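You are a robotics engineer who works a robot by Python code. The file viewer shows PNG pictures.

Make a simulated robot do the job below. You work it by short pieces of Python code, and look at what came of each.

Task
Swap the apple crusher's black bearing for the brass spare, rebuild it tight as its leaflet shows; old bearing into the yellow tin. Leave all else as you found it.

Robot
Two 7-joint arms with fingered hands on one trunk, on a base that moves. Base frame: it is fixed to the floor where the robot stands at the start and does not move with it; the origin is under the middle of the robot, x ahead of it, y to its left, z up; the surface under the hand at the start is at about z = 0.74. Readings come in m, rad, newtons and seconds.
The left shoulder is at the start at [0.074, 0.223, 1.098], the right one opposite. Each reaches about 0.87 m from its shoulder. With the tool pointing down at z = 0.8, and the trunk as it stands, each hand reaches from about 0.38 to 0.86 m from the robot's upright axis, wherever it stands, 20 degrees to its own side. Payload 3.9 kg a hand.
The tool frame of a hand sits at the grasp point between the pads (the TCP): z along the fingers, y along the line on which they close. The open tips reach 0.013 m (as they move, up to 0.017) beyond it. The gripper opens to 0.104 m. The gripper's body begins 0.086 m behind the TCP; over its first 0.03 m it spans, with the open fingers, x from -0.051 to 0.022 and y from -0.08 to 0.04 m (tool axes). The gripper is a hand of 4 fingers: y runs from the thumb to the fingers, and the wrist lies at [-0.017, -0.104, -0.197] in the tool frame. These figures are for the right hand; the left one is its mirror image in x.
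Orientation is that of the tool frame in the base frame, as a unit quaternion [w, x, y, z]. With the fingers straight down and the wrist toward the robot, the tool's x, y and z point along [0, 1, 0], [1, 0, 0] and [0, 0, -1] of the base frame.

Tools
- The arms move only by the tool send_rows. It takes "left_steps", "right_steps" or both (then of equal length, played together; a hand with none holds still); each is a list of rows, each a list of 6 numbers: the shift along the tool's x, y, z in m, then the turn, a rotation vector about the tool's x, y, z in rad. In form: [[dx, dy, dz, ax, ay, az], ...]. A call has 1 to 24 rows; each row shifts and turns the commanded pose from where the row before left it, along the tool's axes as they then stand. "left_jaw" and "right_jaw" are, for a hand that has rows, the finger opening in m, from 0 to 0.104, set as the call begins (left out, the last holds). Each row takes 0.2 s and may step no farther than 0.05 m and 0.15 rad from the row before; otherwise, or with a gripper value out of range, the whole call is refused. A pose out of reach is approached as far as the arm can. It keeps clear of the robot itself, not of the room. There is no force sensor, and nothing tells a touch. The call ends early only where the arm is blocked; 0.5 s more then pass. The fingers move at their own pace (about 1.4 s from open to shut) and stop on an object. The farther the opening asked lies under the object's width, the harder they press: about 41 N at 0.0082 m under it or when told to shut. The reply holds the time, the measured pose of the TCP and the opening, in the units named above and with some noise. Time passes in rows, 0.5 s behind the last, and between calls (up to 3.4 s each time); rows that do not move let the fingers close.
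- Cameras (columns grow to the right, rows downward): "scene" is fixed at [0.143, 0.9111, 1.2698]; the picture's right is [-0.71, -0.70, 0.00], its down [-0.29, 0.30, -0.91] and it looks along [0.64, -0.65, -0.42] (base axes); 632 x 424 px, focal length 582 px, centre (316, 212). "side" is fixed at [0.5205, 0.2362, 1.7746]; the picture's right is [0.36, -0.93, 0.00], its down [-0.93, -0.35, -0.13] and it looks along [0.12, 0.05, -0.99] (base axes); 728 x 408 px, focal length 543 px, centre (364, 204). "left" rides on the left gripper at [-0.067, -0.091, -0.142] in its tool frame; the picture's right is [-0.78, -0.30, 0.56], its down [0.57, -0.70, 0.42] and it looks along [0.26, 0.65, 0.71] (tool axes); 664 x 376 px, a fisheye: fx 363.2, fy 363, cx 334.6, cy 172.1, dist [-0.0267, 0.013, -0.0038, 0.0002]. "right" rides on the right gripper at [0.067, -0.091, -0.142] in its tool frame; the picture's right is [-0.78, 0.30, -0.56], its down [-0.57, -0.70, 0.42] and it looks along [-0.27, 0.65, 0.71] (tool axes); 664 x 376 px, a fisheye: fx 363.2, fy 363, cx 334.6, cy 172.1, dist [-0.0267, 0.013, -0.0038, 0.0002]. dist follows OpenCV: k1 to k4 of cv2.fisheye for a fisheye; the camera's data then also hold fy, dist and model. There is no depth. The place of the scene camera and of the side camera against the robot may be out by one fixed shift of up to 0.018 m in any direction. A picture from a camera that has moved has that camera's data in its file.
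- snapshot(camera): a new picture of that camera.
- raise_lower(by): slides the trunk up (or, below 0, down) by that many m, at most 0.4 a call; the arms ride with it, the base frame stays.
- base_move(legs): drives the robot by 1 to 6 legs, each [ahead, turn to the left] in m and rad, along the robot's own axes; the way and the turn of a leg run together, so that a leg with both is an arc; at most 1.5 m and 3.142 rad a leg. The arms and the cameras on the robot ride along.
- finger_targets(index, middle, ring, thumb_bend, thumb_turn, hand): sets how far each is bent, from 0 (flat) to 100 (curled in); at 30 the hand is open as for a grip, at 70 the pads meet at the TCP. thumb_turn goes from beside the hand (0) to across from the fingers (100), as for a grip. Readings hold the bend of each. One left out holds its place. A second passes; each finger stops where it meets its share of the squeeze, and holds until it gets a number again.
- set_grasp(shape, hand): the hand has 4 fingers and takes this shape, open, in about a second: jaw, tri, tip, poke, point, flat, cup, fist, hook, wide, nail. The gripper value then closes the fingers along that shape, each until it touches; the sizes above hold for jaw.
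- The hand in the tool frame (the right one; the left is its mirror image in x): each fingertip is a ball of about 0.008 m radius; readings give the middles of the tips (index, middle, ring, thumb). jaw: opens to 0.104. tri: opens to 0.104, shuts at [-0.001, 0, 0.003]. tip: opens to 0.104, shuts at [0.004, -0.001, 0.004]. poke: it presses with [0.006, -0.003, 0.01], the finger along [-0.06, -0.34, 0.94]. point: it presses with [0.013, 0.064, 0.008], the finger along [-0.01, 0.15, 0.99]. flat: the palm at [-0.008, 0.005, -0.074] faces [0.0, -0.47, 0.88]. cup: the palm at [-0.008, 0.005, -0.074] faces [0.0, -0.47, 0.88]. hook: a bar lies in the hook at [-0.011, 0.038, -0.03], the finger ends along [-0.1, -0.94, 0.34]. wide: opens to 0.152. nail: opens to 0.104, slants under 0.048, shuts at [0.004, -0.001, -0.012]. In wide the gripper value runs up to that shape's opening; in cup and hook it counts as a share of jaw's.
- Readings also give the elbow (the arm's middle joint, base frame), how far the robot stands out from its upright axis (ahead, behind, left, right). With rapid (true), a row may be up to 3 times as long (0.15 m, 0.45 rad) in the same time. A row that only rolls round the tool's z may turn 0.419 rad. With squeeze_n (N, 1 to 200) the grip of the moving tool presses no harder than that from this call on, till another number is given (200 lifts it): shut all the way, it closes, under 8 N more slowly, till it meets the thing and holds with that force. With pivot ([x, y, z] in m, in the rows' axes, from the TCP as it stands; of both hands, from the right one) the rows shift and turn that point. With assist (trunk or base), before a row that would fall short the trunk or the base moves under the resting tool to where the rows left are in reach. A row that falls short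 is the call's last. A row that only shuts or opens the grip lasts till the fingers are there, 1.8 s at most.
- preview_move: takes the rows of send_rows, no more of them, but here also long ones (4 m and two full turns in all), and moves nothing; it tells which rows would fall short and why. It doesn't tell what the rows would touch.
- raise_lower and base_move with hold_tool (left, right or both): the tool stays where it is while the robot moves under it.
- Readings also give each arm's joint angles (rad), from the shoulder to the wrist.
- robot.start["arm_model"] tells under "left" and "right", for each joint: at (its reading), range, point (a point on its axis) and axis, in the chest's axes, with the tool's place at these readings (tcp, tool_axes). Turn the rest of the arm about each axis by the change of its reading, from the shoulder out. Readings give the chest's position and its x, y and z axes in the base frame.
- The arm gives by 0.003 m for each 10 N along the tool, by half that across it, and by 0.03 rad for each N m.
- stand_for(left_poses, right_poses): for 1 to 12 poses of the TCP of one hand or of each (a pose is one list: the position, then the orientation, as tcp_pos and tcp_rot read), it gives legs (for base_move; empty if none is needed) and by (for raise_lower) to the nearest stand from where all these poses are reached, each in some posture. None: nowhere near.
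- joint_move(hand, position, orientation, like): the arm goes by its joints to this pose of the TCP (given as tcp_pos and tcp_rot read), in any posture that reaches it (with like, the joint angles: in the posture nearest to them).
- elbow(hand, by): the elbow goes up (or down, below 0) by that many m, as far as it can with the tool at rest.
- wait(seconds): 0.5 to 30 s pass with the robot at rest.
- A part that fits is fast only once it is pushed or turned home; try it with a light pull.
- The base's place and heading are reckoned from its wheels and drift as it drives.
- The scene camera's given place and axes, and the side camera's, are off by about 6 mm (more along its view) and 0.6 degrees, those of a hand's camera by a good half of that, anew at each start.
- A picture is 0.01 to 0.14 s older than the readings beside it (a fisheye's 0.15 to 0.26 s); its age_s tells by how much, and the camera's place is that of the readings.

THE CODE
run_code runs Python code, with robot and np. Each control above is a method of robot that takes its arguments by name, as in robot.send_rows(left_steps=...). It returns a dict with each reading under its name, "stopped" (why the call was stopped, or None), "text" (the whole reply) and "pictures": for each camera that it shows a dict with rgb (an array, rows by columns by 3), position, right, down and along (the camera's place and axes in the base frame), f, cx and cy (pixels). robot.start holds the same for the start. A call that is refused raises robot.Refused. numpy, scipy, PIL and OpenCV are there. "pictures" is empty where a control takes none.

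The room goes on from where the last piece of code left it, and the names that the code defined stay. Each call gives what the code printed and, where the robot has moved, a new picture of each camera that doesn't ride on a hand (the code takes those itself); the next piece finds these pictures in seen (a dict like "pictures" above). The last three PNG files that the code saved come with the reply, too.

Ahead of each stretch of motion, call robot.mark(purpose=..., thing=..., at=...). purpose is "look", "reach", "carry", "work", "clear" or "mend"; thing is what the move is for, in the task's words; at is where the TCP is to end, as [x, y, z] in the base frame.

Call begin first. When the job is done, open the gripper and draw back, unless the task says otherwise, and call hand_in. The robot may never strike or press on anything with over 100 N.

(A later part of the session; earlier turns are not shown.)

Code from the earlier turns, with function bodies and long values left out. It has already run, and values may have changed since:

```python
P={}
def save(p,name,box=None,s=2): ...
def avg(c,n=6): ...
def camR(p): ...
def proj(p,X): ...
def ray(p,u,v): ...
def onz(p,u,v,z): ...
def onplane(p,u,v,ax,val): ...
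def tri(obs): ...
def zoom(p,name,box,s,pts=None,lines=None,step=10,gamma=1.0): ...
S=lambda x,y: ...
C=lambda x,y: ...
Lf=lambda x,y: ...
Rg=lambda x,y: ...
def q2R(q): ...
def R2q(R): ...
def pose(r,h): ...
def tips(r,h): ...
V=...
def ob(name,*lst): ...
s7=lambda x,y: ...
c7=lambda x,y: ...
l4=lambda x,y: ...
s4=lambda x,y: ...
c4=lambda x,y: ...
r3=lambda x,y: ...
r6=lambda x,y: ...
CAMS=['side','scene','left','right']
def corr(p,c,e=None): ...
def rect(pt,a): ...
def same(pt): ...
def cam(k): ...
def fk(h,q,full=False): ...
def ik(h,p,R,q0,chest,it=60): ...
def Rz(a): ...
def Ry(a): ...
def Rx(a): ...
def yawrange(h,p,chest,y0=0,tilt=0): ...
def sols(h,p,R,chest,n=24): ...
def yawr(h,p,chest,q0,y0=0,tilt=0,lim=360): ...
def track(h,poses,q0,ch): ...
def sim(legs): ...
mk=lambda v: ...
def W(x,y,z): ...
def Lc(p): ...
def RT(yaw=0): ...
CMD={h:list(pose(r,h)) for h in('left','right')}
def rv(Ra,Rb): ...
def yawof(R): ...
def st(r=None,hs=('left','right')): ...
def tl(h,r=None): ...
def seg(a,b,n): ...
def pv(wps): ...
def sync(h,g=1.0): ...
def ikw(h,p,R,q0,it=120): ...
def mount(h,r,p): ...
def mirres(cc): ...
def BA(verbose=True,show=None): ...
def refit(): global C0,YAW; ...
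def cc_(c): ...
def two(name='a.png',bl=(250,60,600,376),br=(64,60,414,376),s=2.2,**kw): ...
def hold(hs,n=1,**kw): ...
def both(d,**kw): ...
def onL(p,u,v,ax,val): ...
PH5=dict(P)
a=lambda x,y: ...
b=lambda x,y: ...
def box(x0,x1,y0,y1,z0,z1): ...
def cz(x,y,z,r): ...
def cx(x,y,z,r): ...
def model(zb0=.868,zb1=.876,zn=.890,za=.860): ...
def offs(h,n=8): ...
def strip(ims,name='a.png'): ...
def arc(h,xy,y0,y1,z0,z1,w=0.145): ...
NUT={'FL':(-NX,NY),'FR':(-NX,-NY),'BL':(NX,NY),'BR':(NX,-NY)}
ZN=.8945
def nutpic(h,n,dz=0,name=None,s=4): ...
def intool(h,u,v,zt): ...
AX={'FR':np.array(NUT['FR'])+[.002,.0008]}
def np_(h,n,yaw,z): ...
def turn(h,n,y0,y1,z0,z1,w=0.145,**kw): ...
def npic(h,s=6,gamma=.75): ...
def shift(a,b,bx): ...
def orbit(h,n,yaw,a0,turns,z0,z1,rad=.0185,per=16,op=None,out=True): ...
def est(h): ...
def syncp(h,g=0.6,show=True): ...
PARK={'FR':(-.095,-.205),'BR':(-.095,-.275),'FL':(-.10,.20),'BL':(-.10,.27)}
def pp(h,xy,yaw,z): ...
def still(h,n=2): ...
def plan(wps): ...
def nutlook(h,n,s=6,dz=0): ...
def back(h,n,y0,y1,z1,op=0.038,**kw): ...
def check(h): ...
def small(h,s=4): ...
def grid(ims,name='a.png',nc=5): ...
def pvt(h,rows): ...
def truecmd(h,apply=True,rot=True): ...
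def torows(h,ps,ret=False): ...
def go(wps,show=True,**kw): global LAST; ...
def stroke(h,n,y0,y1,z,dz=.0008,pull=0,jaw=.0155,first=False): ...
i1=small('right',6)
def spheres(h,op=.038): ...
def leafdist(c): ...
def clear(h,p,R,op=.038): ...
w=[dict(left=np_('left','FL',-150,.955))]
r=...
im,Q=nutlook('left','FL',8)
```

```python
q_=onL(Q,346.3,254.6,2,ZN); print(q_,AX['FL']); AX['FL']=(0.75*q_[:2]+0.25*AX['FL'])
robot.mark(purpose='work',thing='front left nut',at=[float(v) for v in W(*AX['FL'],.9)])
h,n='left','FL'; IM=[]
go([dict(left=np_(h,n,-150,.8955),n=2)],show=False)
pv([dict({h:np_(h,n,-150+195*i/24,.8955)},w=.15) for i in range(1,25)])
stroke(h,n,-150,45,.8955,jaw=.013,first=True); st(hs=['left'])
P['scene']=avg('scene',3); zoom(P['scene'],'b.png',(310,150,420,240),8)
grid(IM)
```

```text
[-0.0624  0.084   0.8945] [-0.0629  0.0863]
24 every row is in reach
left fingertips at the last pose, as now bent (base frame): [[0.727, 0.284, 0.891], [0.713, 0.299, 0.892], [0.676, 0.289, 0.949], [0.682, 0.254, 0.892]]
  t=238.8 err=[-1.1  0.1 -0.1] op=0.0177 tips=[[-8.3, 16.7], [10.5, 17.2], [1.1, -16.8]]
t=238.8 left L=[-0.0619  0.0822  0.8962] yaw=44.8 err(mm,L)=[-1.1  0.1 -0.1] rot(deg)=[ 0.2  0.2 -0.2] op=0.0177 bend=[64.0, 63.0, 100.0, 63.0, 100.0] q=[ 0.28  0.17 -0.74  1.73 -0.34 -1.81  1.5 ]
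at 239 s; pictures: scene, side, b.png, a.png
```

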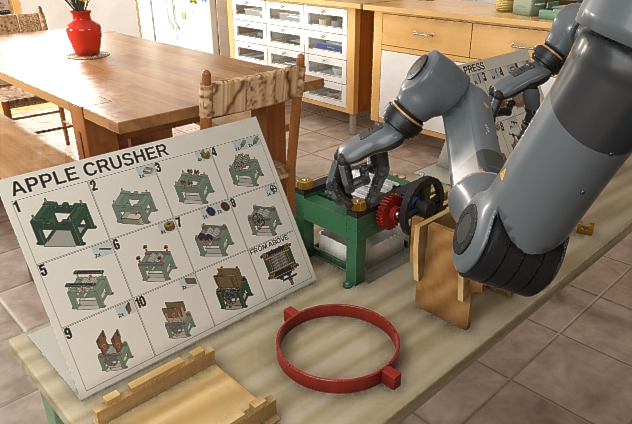

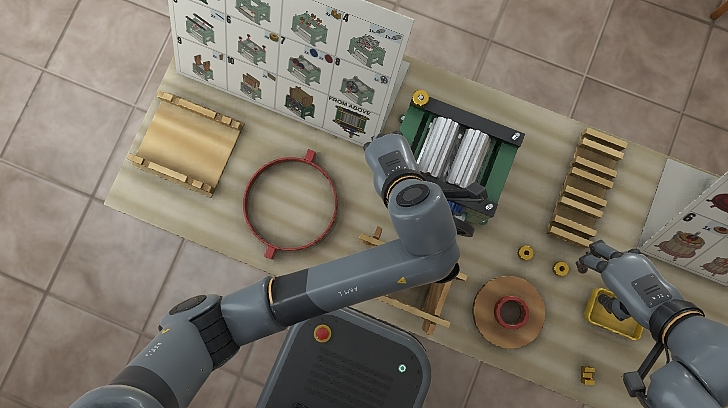

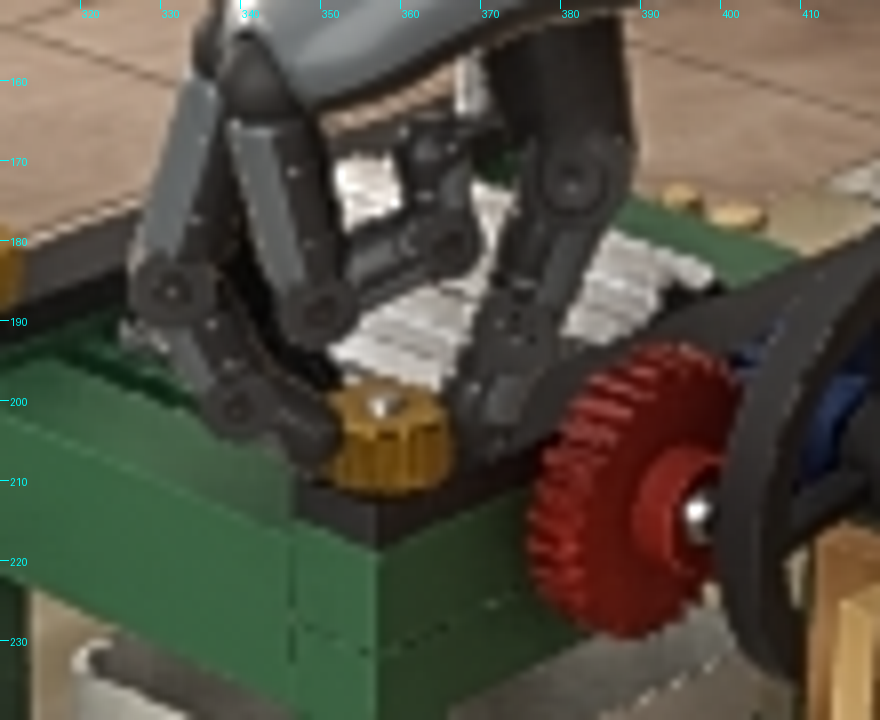

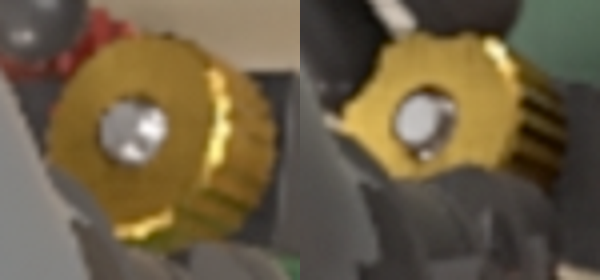

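```python
sc=cc_('scene'); p_,R_=CMD['left']
def scene_tool(u,v,xt):
    o=R_.T@(sc['position']-p_); d=R_.T@ray(sc,u,v); return o+d*(xt-o[0])/d[0]
for nm,x_,y_,xt in [('midDIP',238,410,.011),('midPIP',170,290,.011),('ringPIP',322,308,.033),('ringDIP',445,240,.031),('ringMCP',250,75,.036),('thMCP',572,185,0.008),('thIP',520,318,0.008)]:
    print(nm,scene_tool(310+x_/8,150+y_/8,xt))
SA=P['scene']
TH={'right':np.array([0.0003,-0.0275,0]),'left':np.array([-0.0003,-0.0275,0])}
w=[still(h,2)]+orbit(h,n,45,225,2,.896,.898,rad=.0155,per=14)+[dict({h:np_(h,n,45,.898)},n=1),still(h,1)]
r=go(w,left_jaw=.038)
P['scene']=avg('scene',4); strip([zoom(q,None,(335,180,385,225),12) for q in(PH5['scene'],P['scene'])],'b.png'); small(h,8).save('a.png')
```

```text
midDIP [ 0.011   0.0306 -0.0017]
midPIP [ 0.011   0.0446 -0.028 ]
ringPIP [ 0.033   0.0149 -0.0335]
ringDIP [ 0.031  -0.0088 -0.0471]
ringMCP [ 0.036   0.0297 -0.0829]
thMCP [ 0.008  -0.0352 -0.0497]
thIP [ 0.008  -0.026  -0.0209]
t=247.2 left L=[-0.0615  0.0827  0.8968] yaw=45.0 err(mm,L)=[-0.7  0.6 -1.2] rot(deg)=[-0.1  0.2 -0. ] op=0.038 bend=[56.0, 55.0, 95.0, 56.0, 100.0] q=[ 0.3   0.18 -0.75  1.73 -0.32 -1.82  1.52]
at 247 s; pictures: scene, side, b.png, a.png
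```

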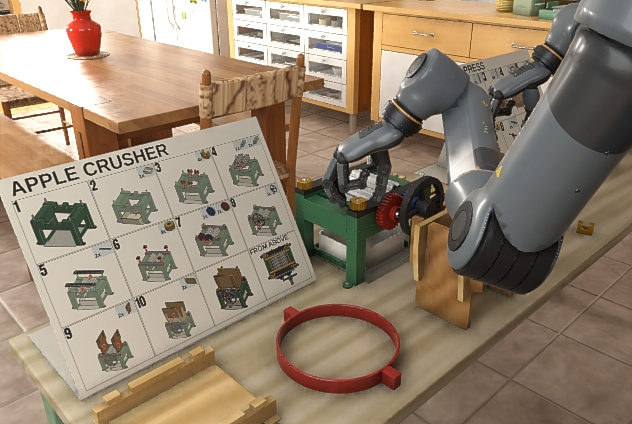

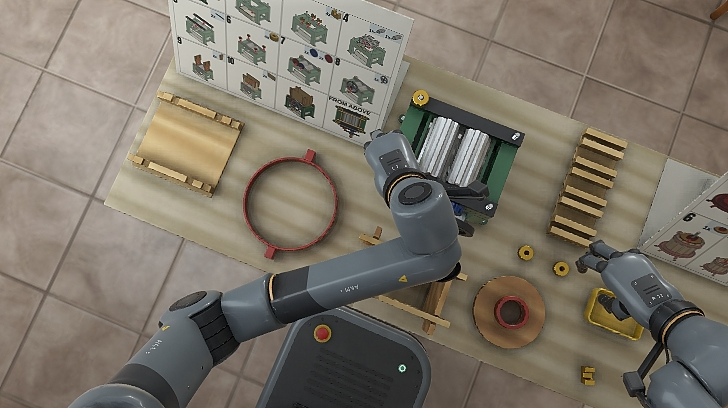

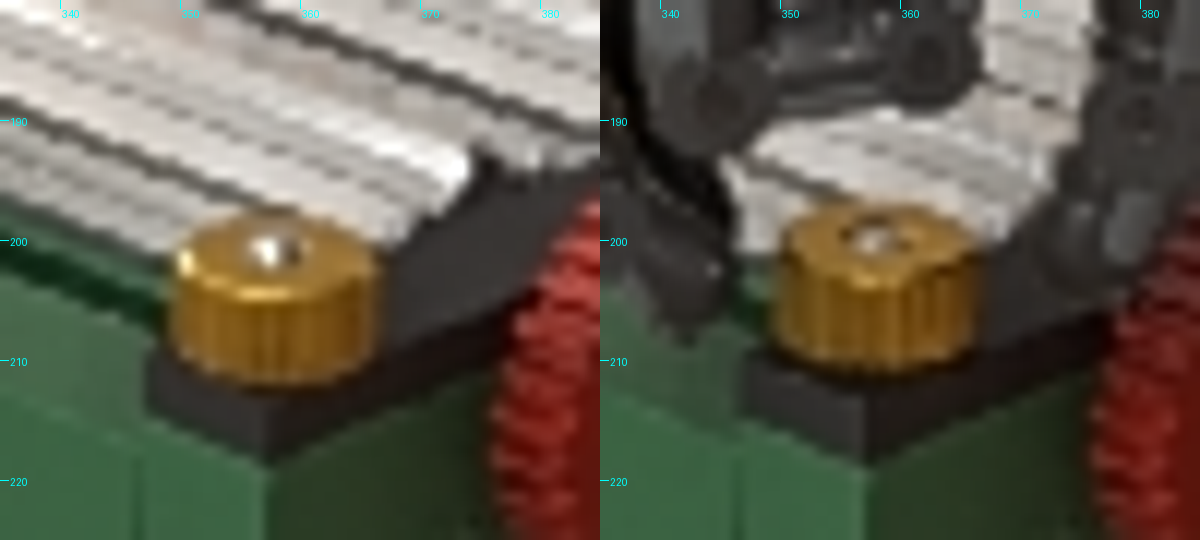

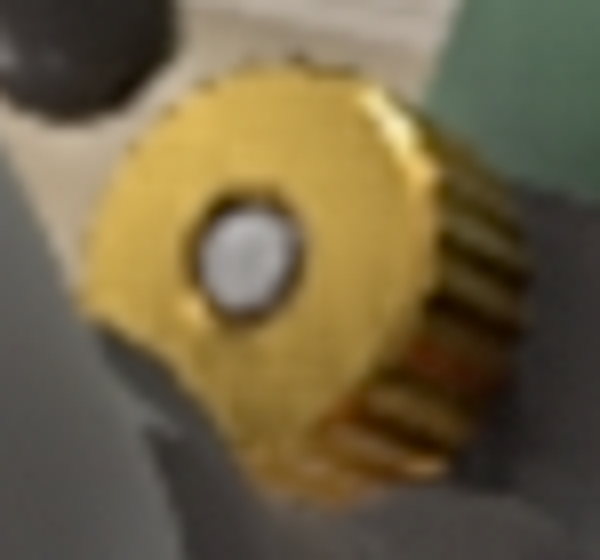

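```python
w=orbit(h,n,45,225,3,.897,.899,rad=.0152,per=14)+[dict({h:np_(h,n,45,.8985)},n=1),still(h,1)]
r=go(w); IM=[small(h)]
P['scene']=avg('scene',4); strip([zoom(q,None,(335,180,385,225),12) for q in(PH5['scene'],P['scene'])],'b.png')
hold([h],left_jaw=.0155,show=False); IM.append(small(h))
go([dict({h:np_(h,n,55,.8985)},n=2),dict({h:np_(h,n,65,.903)},n=2),still(h,1)]); IM.append(small(h)); grid(IM)
```

```text
t=257.3 left L=[-0.0621  0.0814  0.8992] yaw=45.0 err(mm,L)=[-1.4 -0.7  0.7] rot(deg)=[ 0.1  0.2 -0. ] op=0.0391 bend=[56.0, 55.0, 95.0, 55.0, 100.0] q=[ 0.3   0.19 -0.76  1.74 -0.31 -1.83  1.52]
t=260.2 left L=[-0.06    0.0804  0.8988] yaw=64.9 err(mm,L)=[ 0.1 -2.4 -4.2] rot(deg)=[-0.3  0.4 -0.1] op=0.0185 bend=[65.0, 62.0, 100.0, 63.0, 100.0] q=[ 0.35  0.04 -0.69  1.58 -0.38 -1.99  1.75]
at 260 s; pictures: scene, side, b.png, a.png
```

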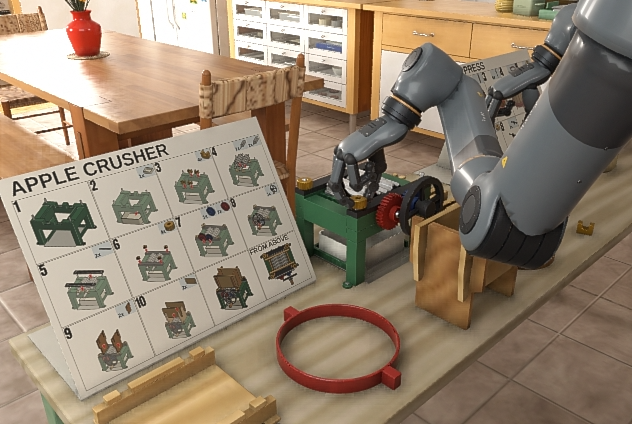

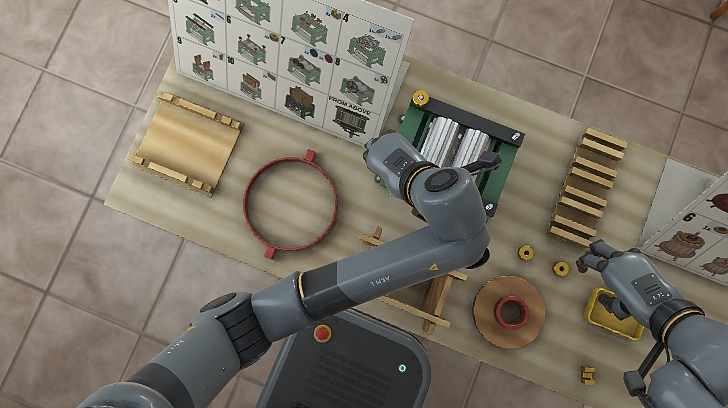

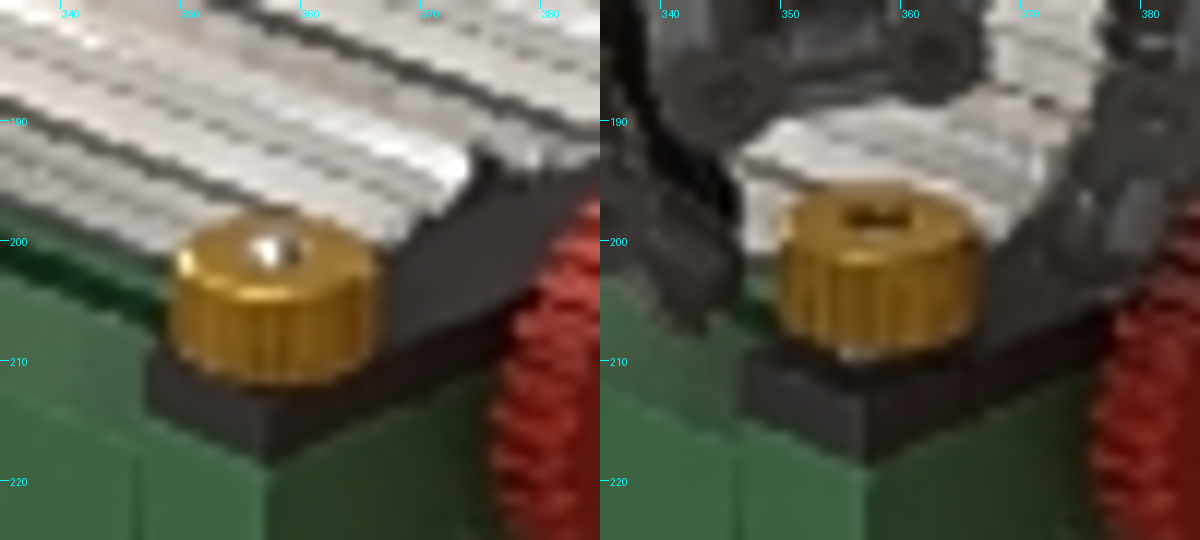

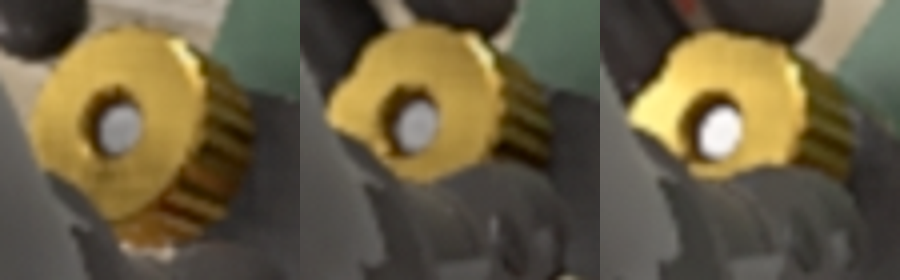

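```python
IM=[]
back(h,n,65,-140,.899,show=False)
stroke(h,n,-140,40,.899,first=True,pull=.004); grid(IM)
```

```text
t=270.7 err=[ 0.4  0.8 -0.6] op=0.0182 tips=[[-8.0, 14.9], [11.0, 18.1], [0.8, -17.1]]
  t=271.5 err=[ 0.  -0.2 -1.6] op=0.0182 tips=[[-8.0, 14.9], [11.3, 17.6], [0.8, -17.1]]
at 272 s; pictures: scene, side, a.png
```

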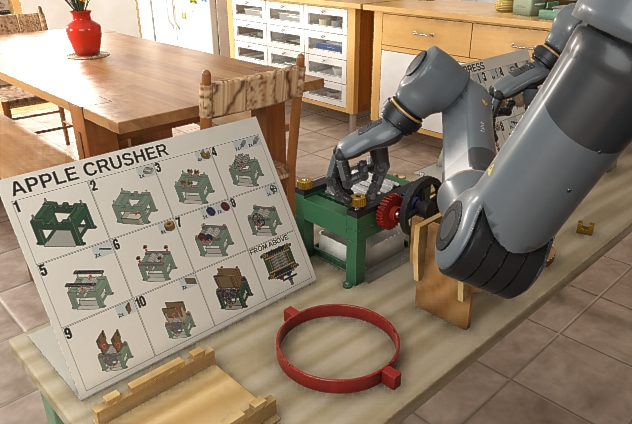

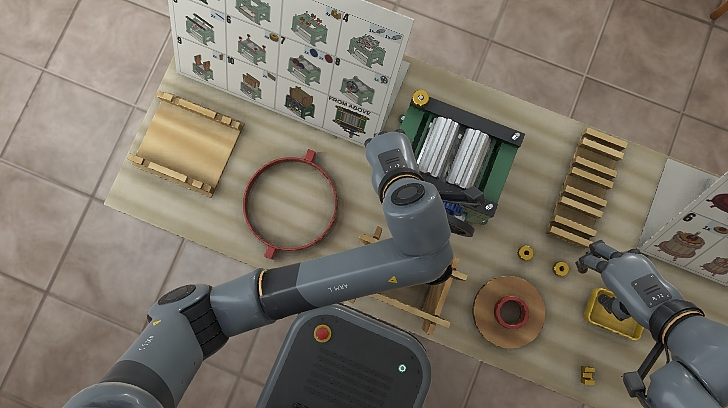

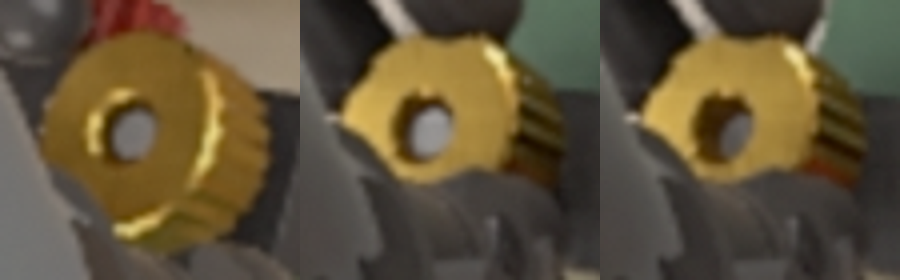

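```python
sd=cam('side5'); print('ring',Lc(onz(sd,290.3,203.7,.762)), np.linalg.norm(onz(sd,290.3,203.7,.762)-onz(sd,335,203.7,.762)))
print(intool('left',304+(722-600)/4,215+128/4,-.001))
PARK['FL']=(-.197,.255); PARK['BL']=(-.147,.255)
robot.mark(purpose='carry',thing='front left nut',at=[float(v) for v in W(*PARK['FL'],.755)])
w=[dict(left=np_(h,n,40,.925),v=.006),dict(left=pp(h,(-.15,.22),-50,.925),v=.035),dict(left=pp(h,PARK['FL'],-90,.86),v=.04),dict(left=pp(h,PARK['FL'],-90,.775),v=.035),dict(left=pp(h,PARK['FL'],-90,.7548),v=.007),still(h,1)]
r=go(w); i1=small(h,6); P['left']=avg('left',2); strip([i1,zoom(P['left'],None,(220,0,664,376),2,step=50)])
```

```text
ring [-0.1739  0.2429  0.762 ] 0.08429564686460489
[ 0.0032  0.0002 -0.001 ]
t=277.7 left L=[-0.2006  0.2545  0.7546] yaw=-90.3 err(mm,L)=[-0.5 -1.  -0.2] rot(deg)=[-0.2  0.  -0.3] op=0.0186 bend=[65.0, 63.0, 100.0, 63.0, 100.0] q=[ 0.03  1.07 -0.62  1.82  1.58 -0.95 -1.34]
at 278 s; pictures: scene, side, a.png
```

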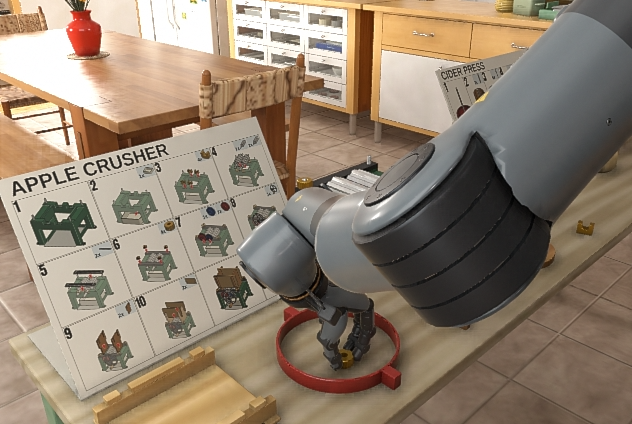

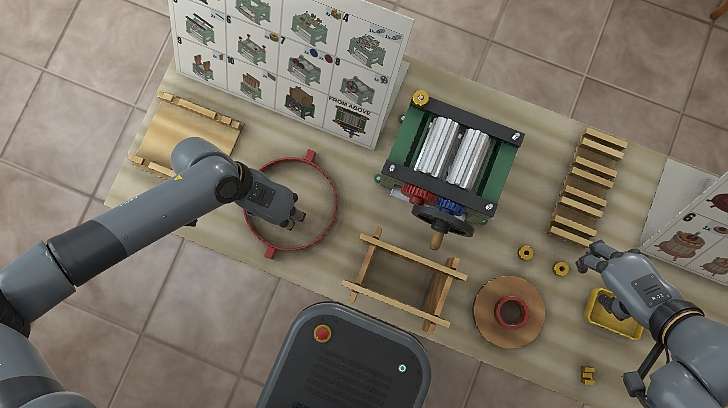

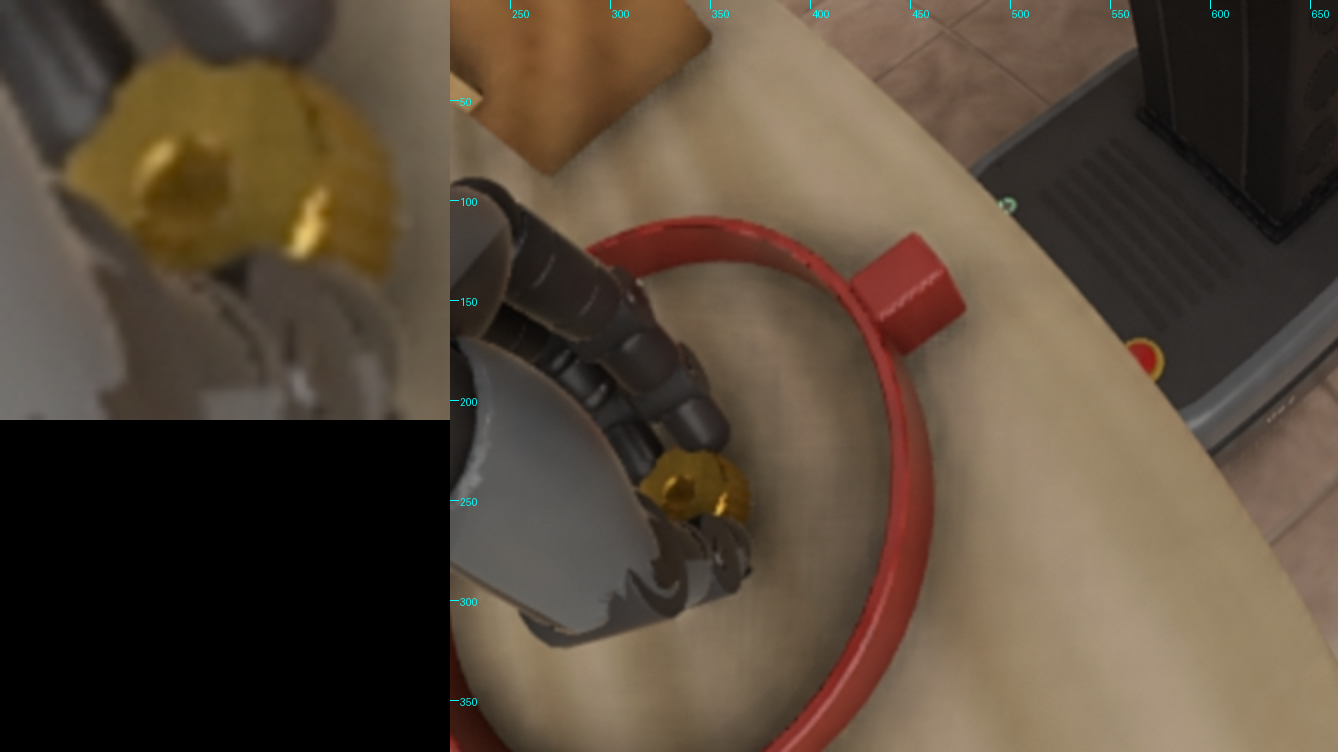

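```python
def spheres(h,op=.038,ring=False):
    a=op/2+.008; L=[]
    def chain(pts,rs):
        for i in range(len(pts)-1):
            for t in np.linspace(0,1,4): L.append(np.r_[np.array(pts[i])*(1-t)+np.array(pts[i+1])*t,rs[i]*(1-t)+rs[i+1]*t])
    for x in(.009,-.011)+((-.032,) if ring else ()): chain([(x,a,.004),(x,a+.013,-.004),(x,.0446+(a-.017)*.55,-.029),(x,.03,-.085)],[.008,.009,.012,.013])
    if not ring: chain([(-.03,-.007,-.06),(-.031,-.009,-.045),(-.033,.02,-.033),(-.036,.03,-.083)],[.009,.01,.012,.014])
    chain([(0,-a,.003),(0,-a-.009,-.021),(0,-.035-(a-.017)*.6,-.05),(0,-.042,-.09)],[.010,.013,.015,.021])
    for x in(-.036,.007): chain([(x,.022,-.1),(x,-.03,-.125),(x,-.065,-.112)],[.016,.018,.015])
    chain([(-.017,-.06,-.14),(-.017,-.104,-.197)],[.042,.055]); chain([(.067,-.091,-.142),(.08,-.11,-.16)],[.02,.025])
    L=np.array(L); 
    if h=='left': L[:,0]*=-1
    return L
AX['BL']=np.array([.0652,.085])
print([(yaw,round(1000*clear('left',*np_('left','BL',yaw,.8955))[0]),round(1000*clear('left',*np_('left','BL',yaw,.8955),op=.019)[0])) for yaw in range(-110,40,10)])
for yaw in(-70,-60,-50,-40,-30,-20,-10):
    print(yaw,round(1000*min(clear('left',*w_['left'])[0] for w_ in orbit('left','BL',yaw,yaw+180,1,.896,.896,rad=.016))))
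wA=[dict(left=pp(h,PARK['FL'],-90,.80),v=.025),dict(left=pp(h,(-.16,.22),-88,.93),v=.045),dict(left=pp(h,(0,.08),-85,.93),v=.04),dict(left=np_(h,'BL',-85,.925),v=.025),dict(left=np_(h,'BL',-85,.908),v=.01)]
print([round(1000*clear('left',*q)[0]) for q in plan(wA)['left']]); pv(wA)
```

```text
[(-110, -4, -4), (-100, 2, 4), (-90, 6, 13), (-80, 11, 17), (-70, 15, 20), (-60, 18, 18), (-50, 16, 16), (-40, 16, 16), (-30, 15, 15), (-20, 14, 14), (-10, 10, 10), (0, 6, 6), (10, 5, 5), (20, 6, 6), (30, 8, 9)]
-70 10
-60 13
-50 14
-40 10
-30 5
-20 0
-10 -10
[150, 160, 168, 176, 184, 192, 169, 145, 122, 102, 87, 73, 54, 36, 19, 16, 13]
17 every row is in reach
left fingertips at the last pose, as now bent (base frame): [[0.817, 0.257, 0.905], [0.836, 0.256, 0.905], [0.854, 0.279, 0.973], [0.823, 0.289, 0.905]]
at 278 s; pictures: scene, side
```

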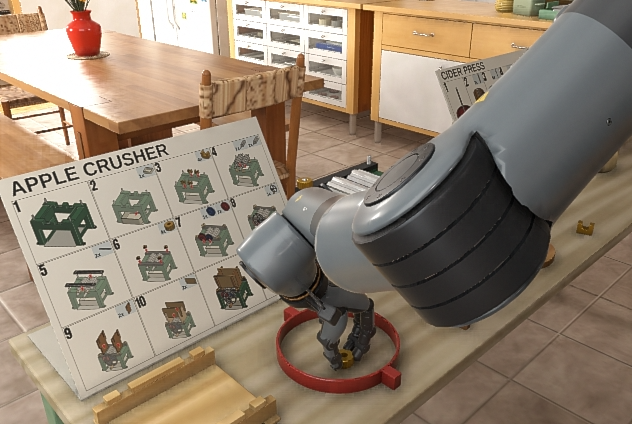

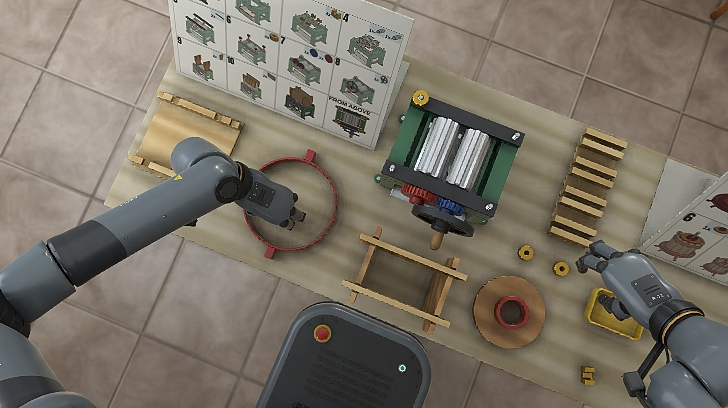

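```python
robot.mark(purpose='reach',thing='back left nut',at=[float(v) for v in W(*AX['BL'],.895)])
r=go([still(h,3)]+wA+[still(h,2)],left_jaw=.038)
im,Q=nutlook('left','BL',7); strip([im,zoom(P['left'],None,(220,0,664,376),2,step=50)])
```

```text
t=283.3 left L=[0.0624 0.0839 0.9057] yaw=-85.4 err(mm,L)=[ 0.3 -1.3 -2.3] rot(deg)=[-0.2  0.1 -0.4] op=0.0388 bend=[56.0, 56.0, 95.0, 55.0, 100.0] q=[ 0.88  0.56 -0.74  1.18  1.51 -1.21 -1.  ]
at 283 s; pictures: scene, side, a.png
```

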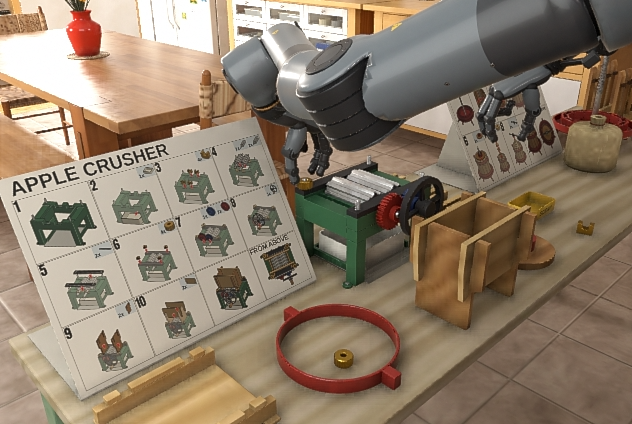

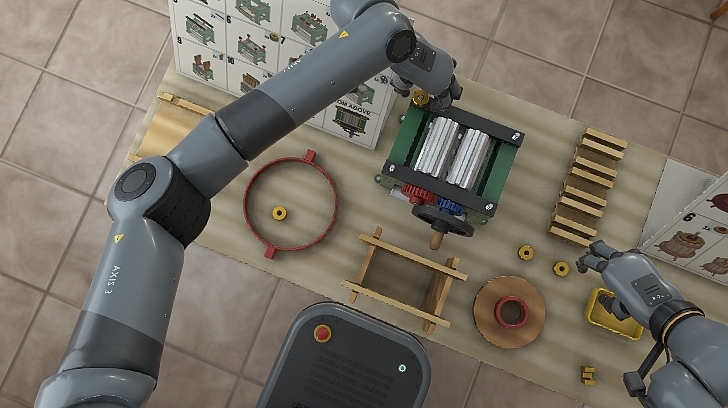

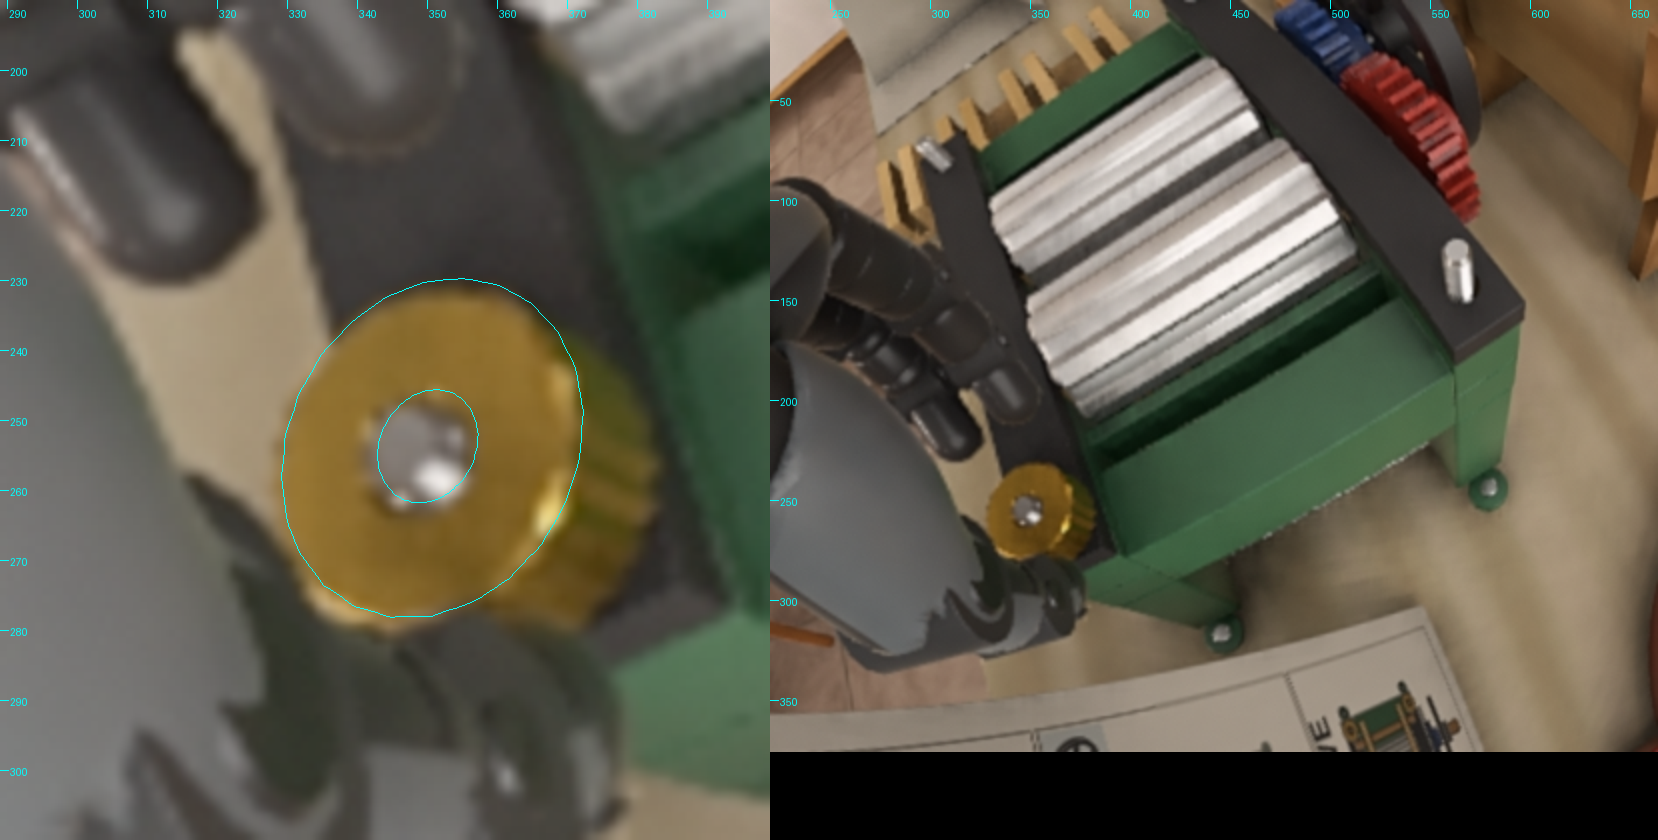

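```python
truecmd('left'); im,Q=nutlook('left','BL',7)
q_=onL(Q,349,255.8,2,ZN); print(q_,AX['BL']); AX['BL']=(0.75*q_[:2]+0.25*AX['BL'])
robot.mark(purpose='work',thing='back left nut',at=[float(v) for v in W(*AX['BL'],.9)])
h,n='left','BL'; IM=[]
go([dict(left=np_(h,n,-85,.896),n=2)],show=False)
stroke(h,n,-85,-5,.896,dz=.0003,jaw=.013,first=True)
stroke(h,n,-85,-5,.896,dz=.0003,jaw=.0145)
back(h,n,-5,-50,.8965,show=False); IM.append(small(h))
r=go(orbit(h,n,-50,130,3,.8965,.898,rad=.0152,per=14)+[dict({h:np_(h,n,-50,.898)},n=1),still(h,1)]); IM.append(small(h))
grid(IM,nc=6)
P['scene']=avg('scene',4); strip([zoom(q,None,(280,160,330,205),12) for q in(PH5['scene'],P['scene'])],'b.png')
```

```text
truecmd left [-0.7 -0.1 -0.3] [-0.    0.05 -0.22]
[0.0652 0.0859 0.8945] [0.0652 0.085 ]
  t=287.8 err=[-1.  -2.4 -0. ] op=0.0185 tips=[[-7.5, 15.5], [10.9, 16.8], [0.4, -16.3]]
  t=294.7 err=[ 1.3 -0.2 -0.2] op=0.0187 tips=[[-8.4, 14.4], [12.3, 16.9], [0.4, -17.3]]
t=307.5 left L=[0.0645 0.0838 0.8982] yaw=-50.0 err(mm,L)=[ 1.9 -0.4  0.2] rot(deg)=[-0.1 -0.   0. ] op=0.039 bend=[56.0, 56.0, 95.0, 54.0, 100.0] q=[ 0.73  0.68 -0.85  1.5   1.06 -0.9  -0.12]
at 307 s; pictures: scene, side, a.png, b.png
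```

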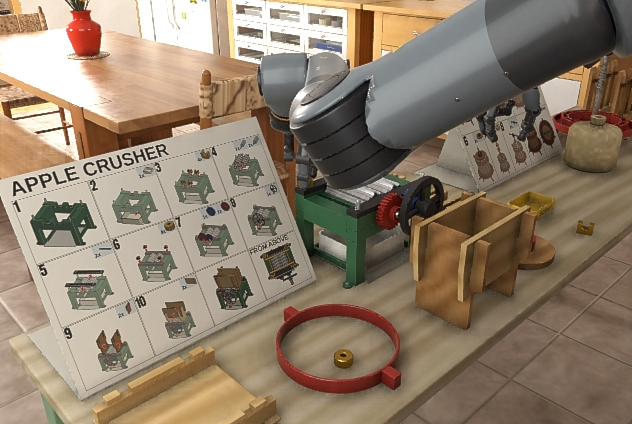

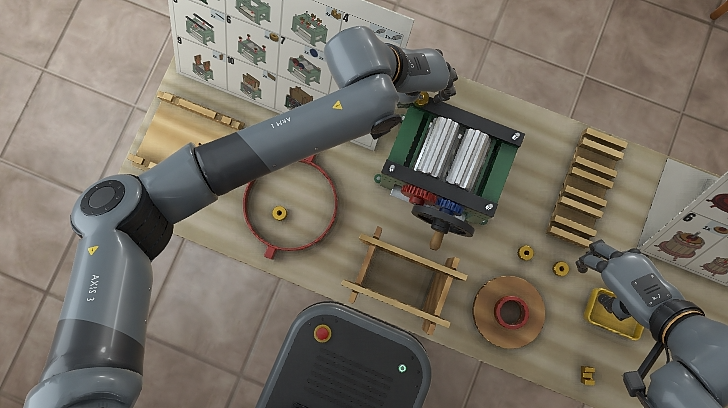

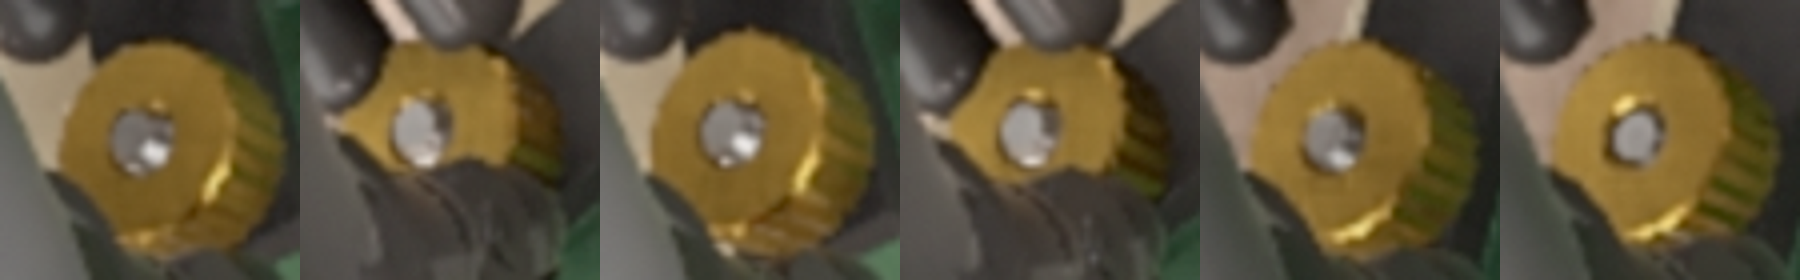

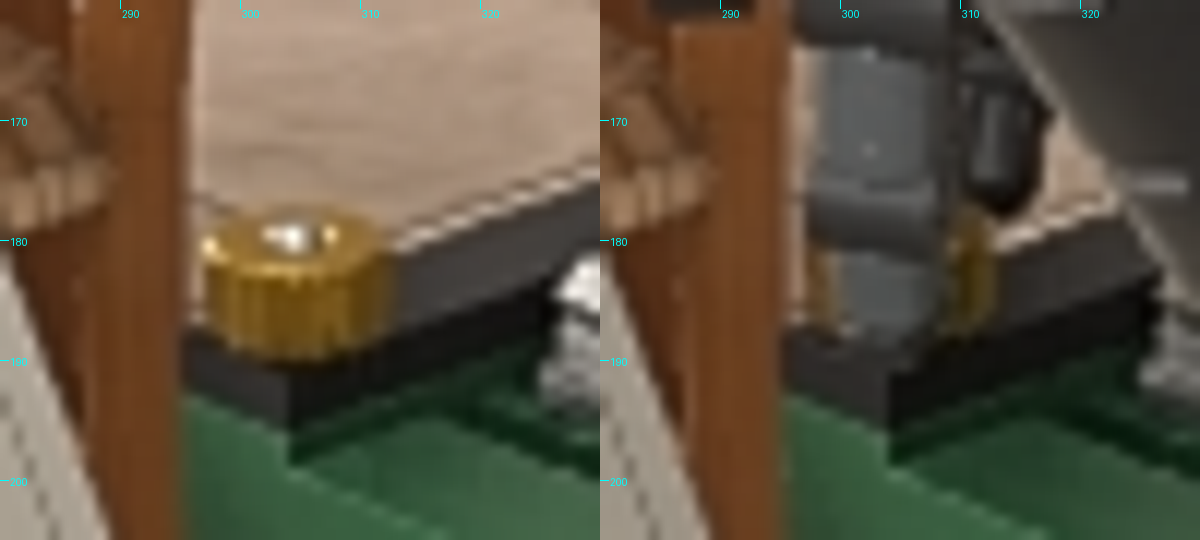

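```python
IM=[small(h)]
r=go(orbit(h,n,-50,130,5,.8975,.8992,rad=.0146,per=14)+[dict({h:np_(h,n,-50,.899)},n=1),still(h,1)]); IM.append(small(h))
grid(IM,nc=6)
P['scene']=avg('scene',4); strip([zoom(q,None,(280,160,330,205),12) for q in(PH5['scene'],P['scene'])],'b.png')
```

```text
t=324.3 left L=[0.064  0.0829 0.8991] yaw=-50.0 err(mm,L)=[ 1.3 -1.3  0.1] rot(deg)=[-0.1 -0.   0. ] op=0.0374 bend=[56.0, 56.0, 95.0, 56.0, 100.0] q=[ 0.73  0.69 -0.86  1.5   1.06 -0.9  -0.11]
at 324 s; pictures: scene, side, a.png, b.png
```

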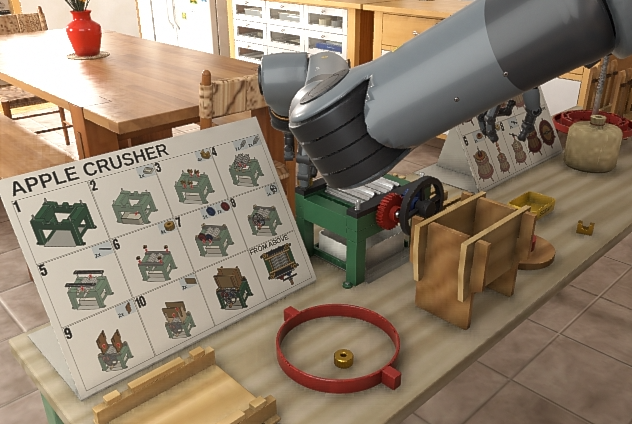

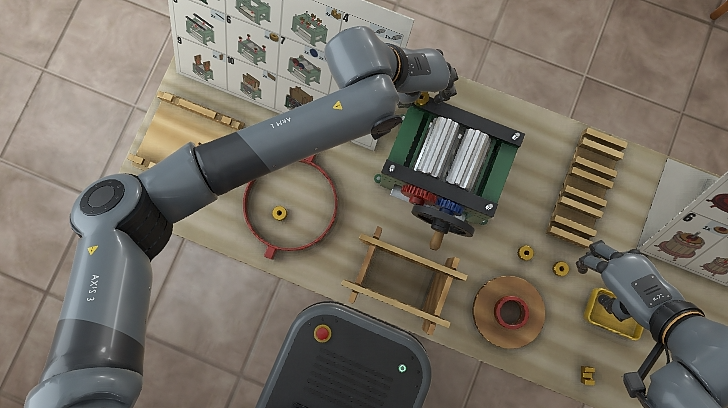

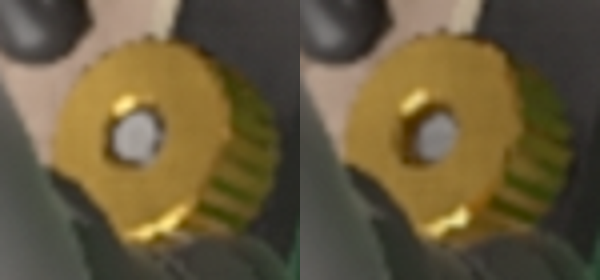

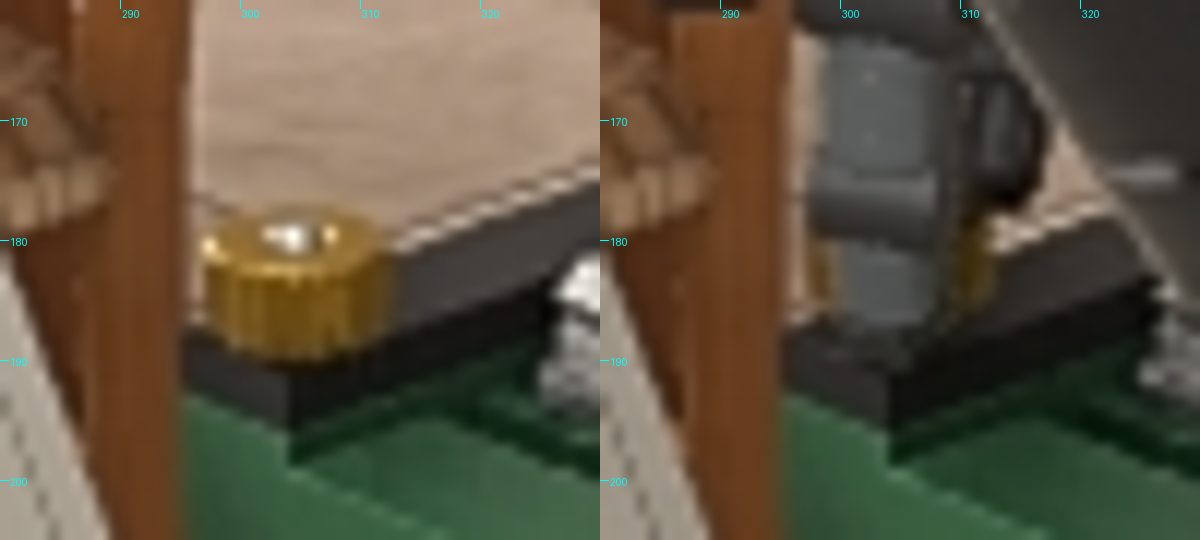

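```python
IM=[]
go([dict({h:np_(h,n,-85,.8992)})],show=False)
stroke(h,n,-85,-5,.8992,dz=.001,first=True,pull=.004); grid(IM)
```

```text
t=329.4 err=[ 1.4  0.  -0.5] op=0.0196 tips=[[-8.1, 15.2], [10.9, 16.5], [-0.3, -17.8]]
  t=330.4 err=[ 0.9 -0.7 -0.1] op=0.0195 tips=[[-8.6, 15.3], [10.9, 16.5], [-0.3, -17.8]]
at 330 s; pictures: scene, side, a.png
```

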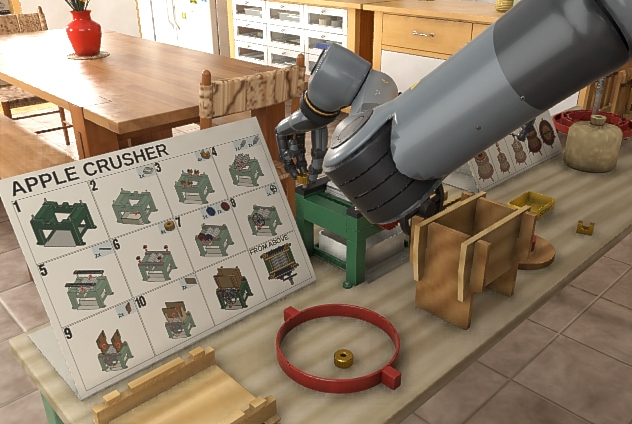

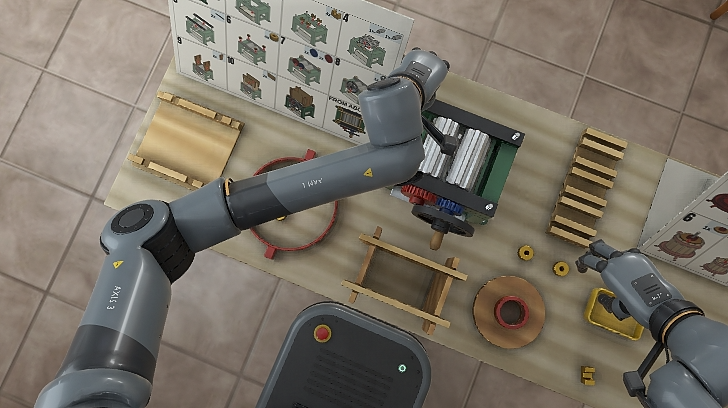

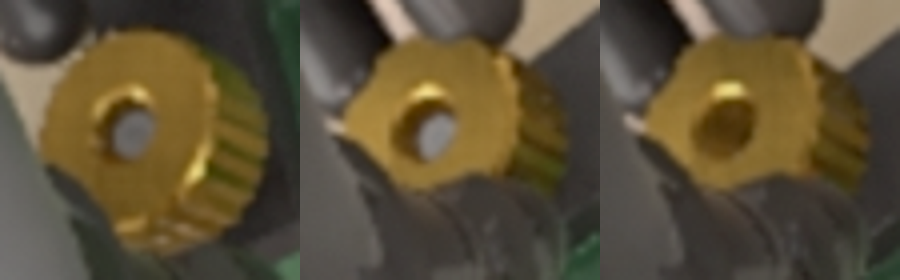

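```python
robot.mark(purpose='carry',thing='back left nut',at=[float(v) for v in W(*PARK['BL'],.755)])
w=[dict(left=np_(h,n,-5,.925),v=.006),dict(left=pp(h,(0,.09),-30,.93),v=.035),dict(left=pp(h,(-.12,.21),-80,.925),v=.04),dict(left=pp(h,PARK['BL'],-90,.86),v=.04),dict(left=pp(h,PARK['BL'],-90,.775),v=.035),dict(left=pp(h,PARK['BL'],-90,.7548),v=.007),still(h,1)]
print(min(round(1000*clear('left',*q,op=.019)[0]) for q in plan(w)['left']))
r=go(w); i1=small(h,6)
robot.mark(purpose='clear',thing='back left nut',at=[float(v) for v in W(-.15,.22,.94)])
r=go([still(h,3),dict(left=pp(h,PARK['BL'],-90,.80),v=.025),dict(left=(W(-.15,.22,.94),RT(-50)),v=.04),still(h,2)],left_jaw=.038)
for c in CAMS: P[c]=avg(c,4)
PS0=dict(P)
zoom(P['side'],'a.png',(365,80,545,260),7); zoom(P['left'],'b.png',(200,0,664,376),2.5,step=50); zoom(P['side'],'c.png',(510,115,650,290),6)
```

```text
9
t=336.4 left L=[-0.1496  0.2541  0.7549] yaw=-89.7 err(mm,L)=[ 0.4 -1.4  0.1] rot(deg)=[ 0.1 -0.   0.3] op=0.0196 bend=[65.0, 64.0, 100.0, 62.0, 100.0] q=[ 0.27  1.07 -0.79  1.67  1.7  -0.92 -1.36]
t=340.0 left L=[-0.1497  0.2203  0.94  ] yaw=-50.0 err(mm,L)=[ 0.3  0.4 -0. ] rot(deg)=[-0.1  0.1  0. ] op=0.0369 bend=[56.0, 55.0, 95.0, 57.0, 100.0] q=[ 0.06  1.56 -0.57  2.37  1.16 -0.58  0.04]
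at 340 s; pictures: scene, side, a.png, b.png, c.png
```

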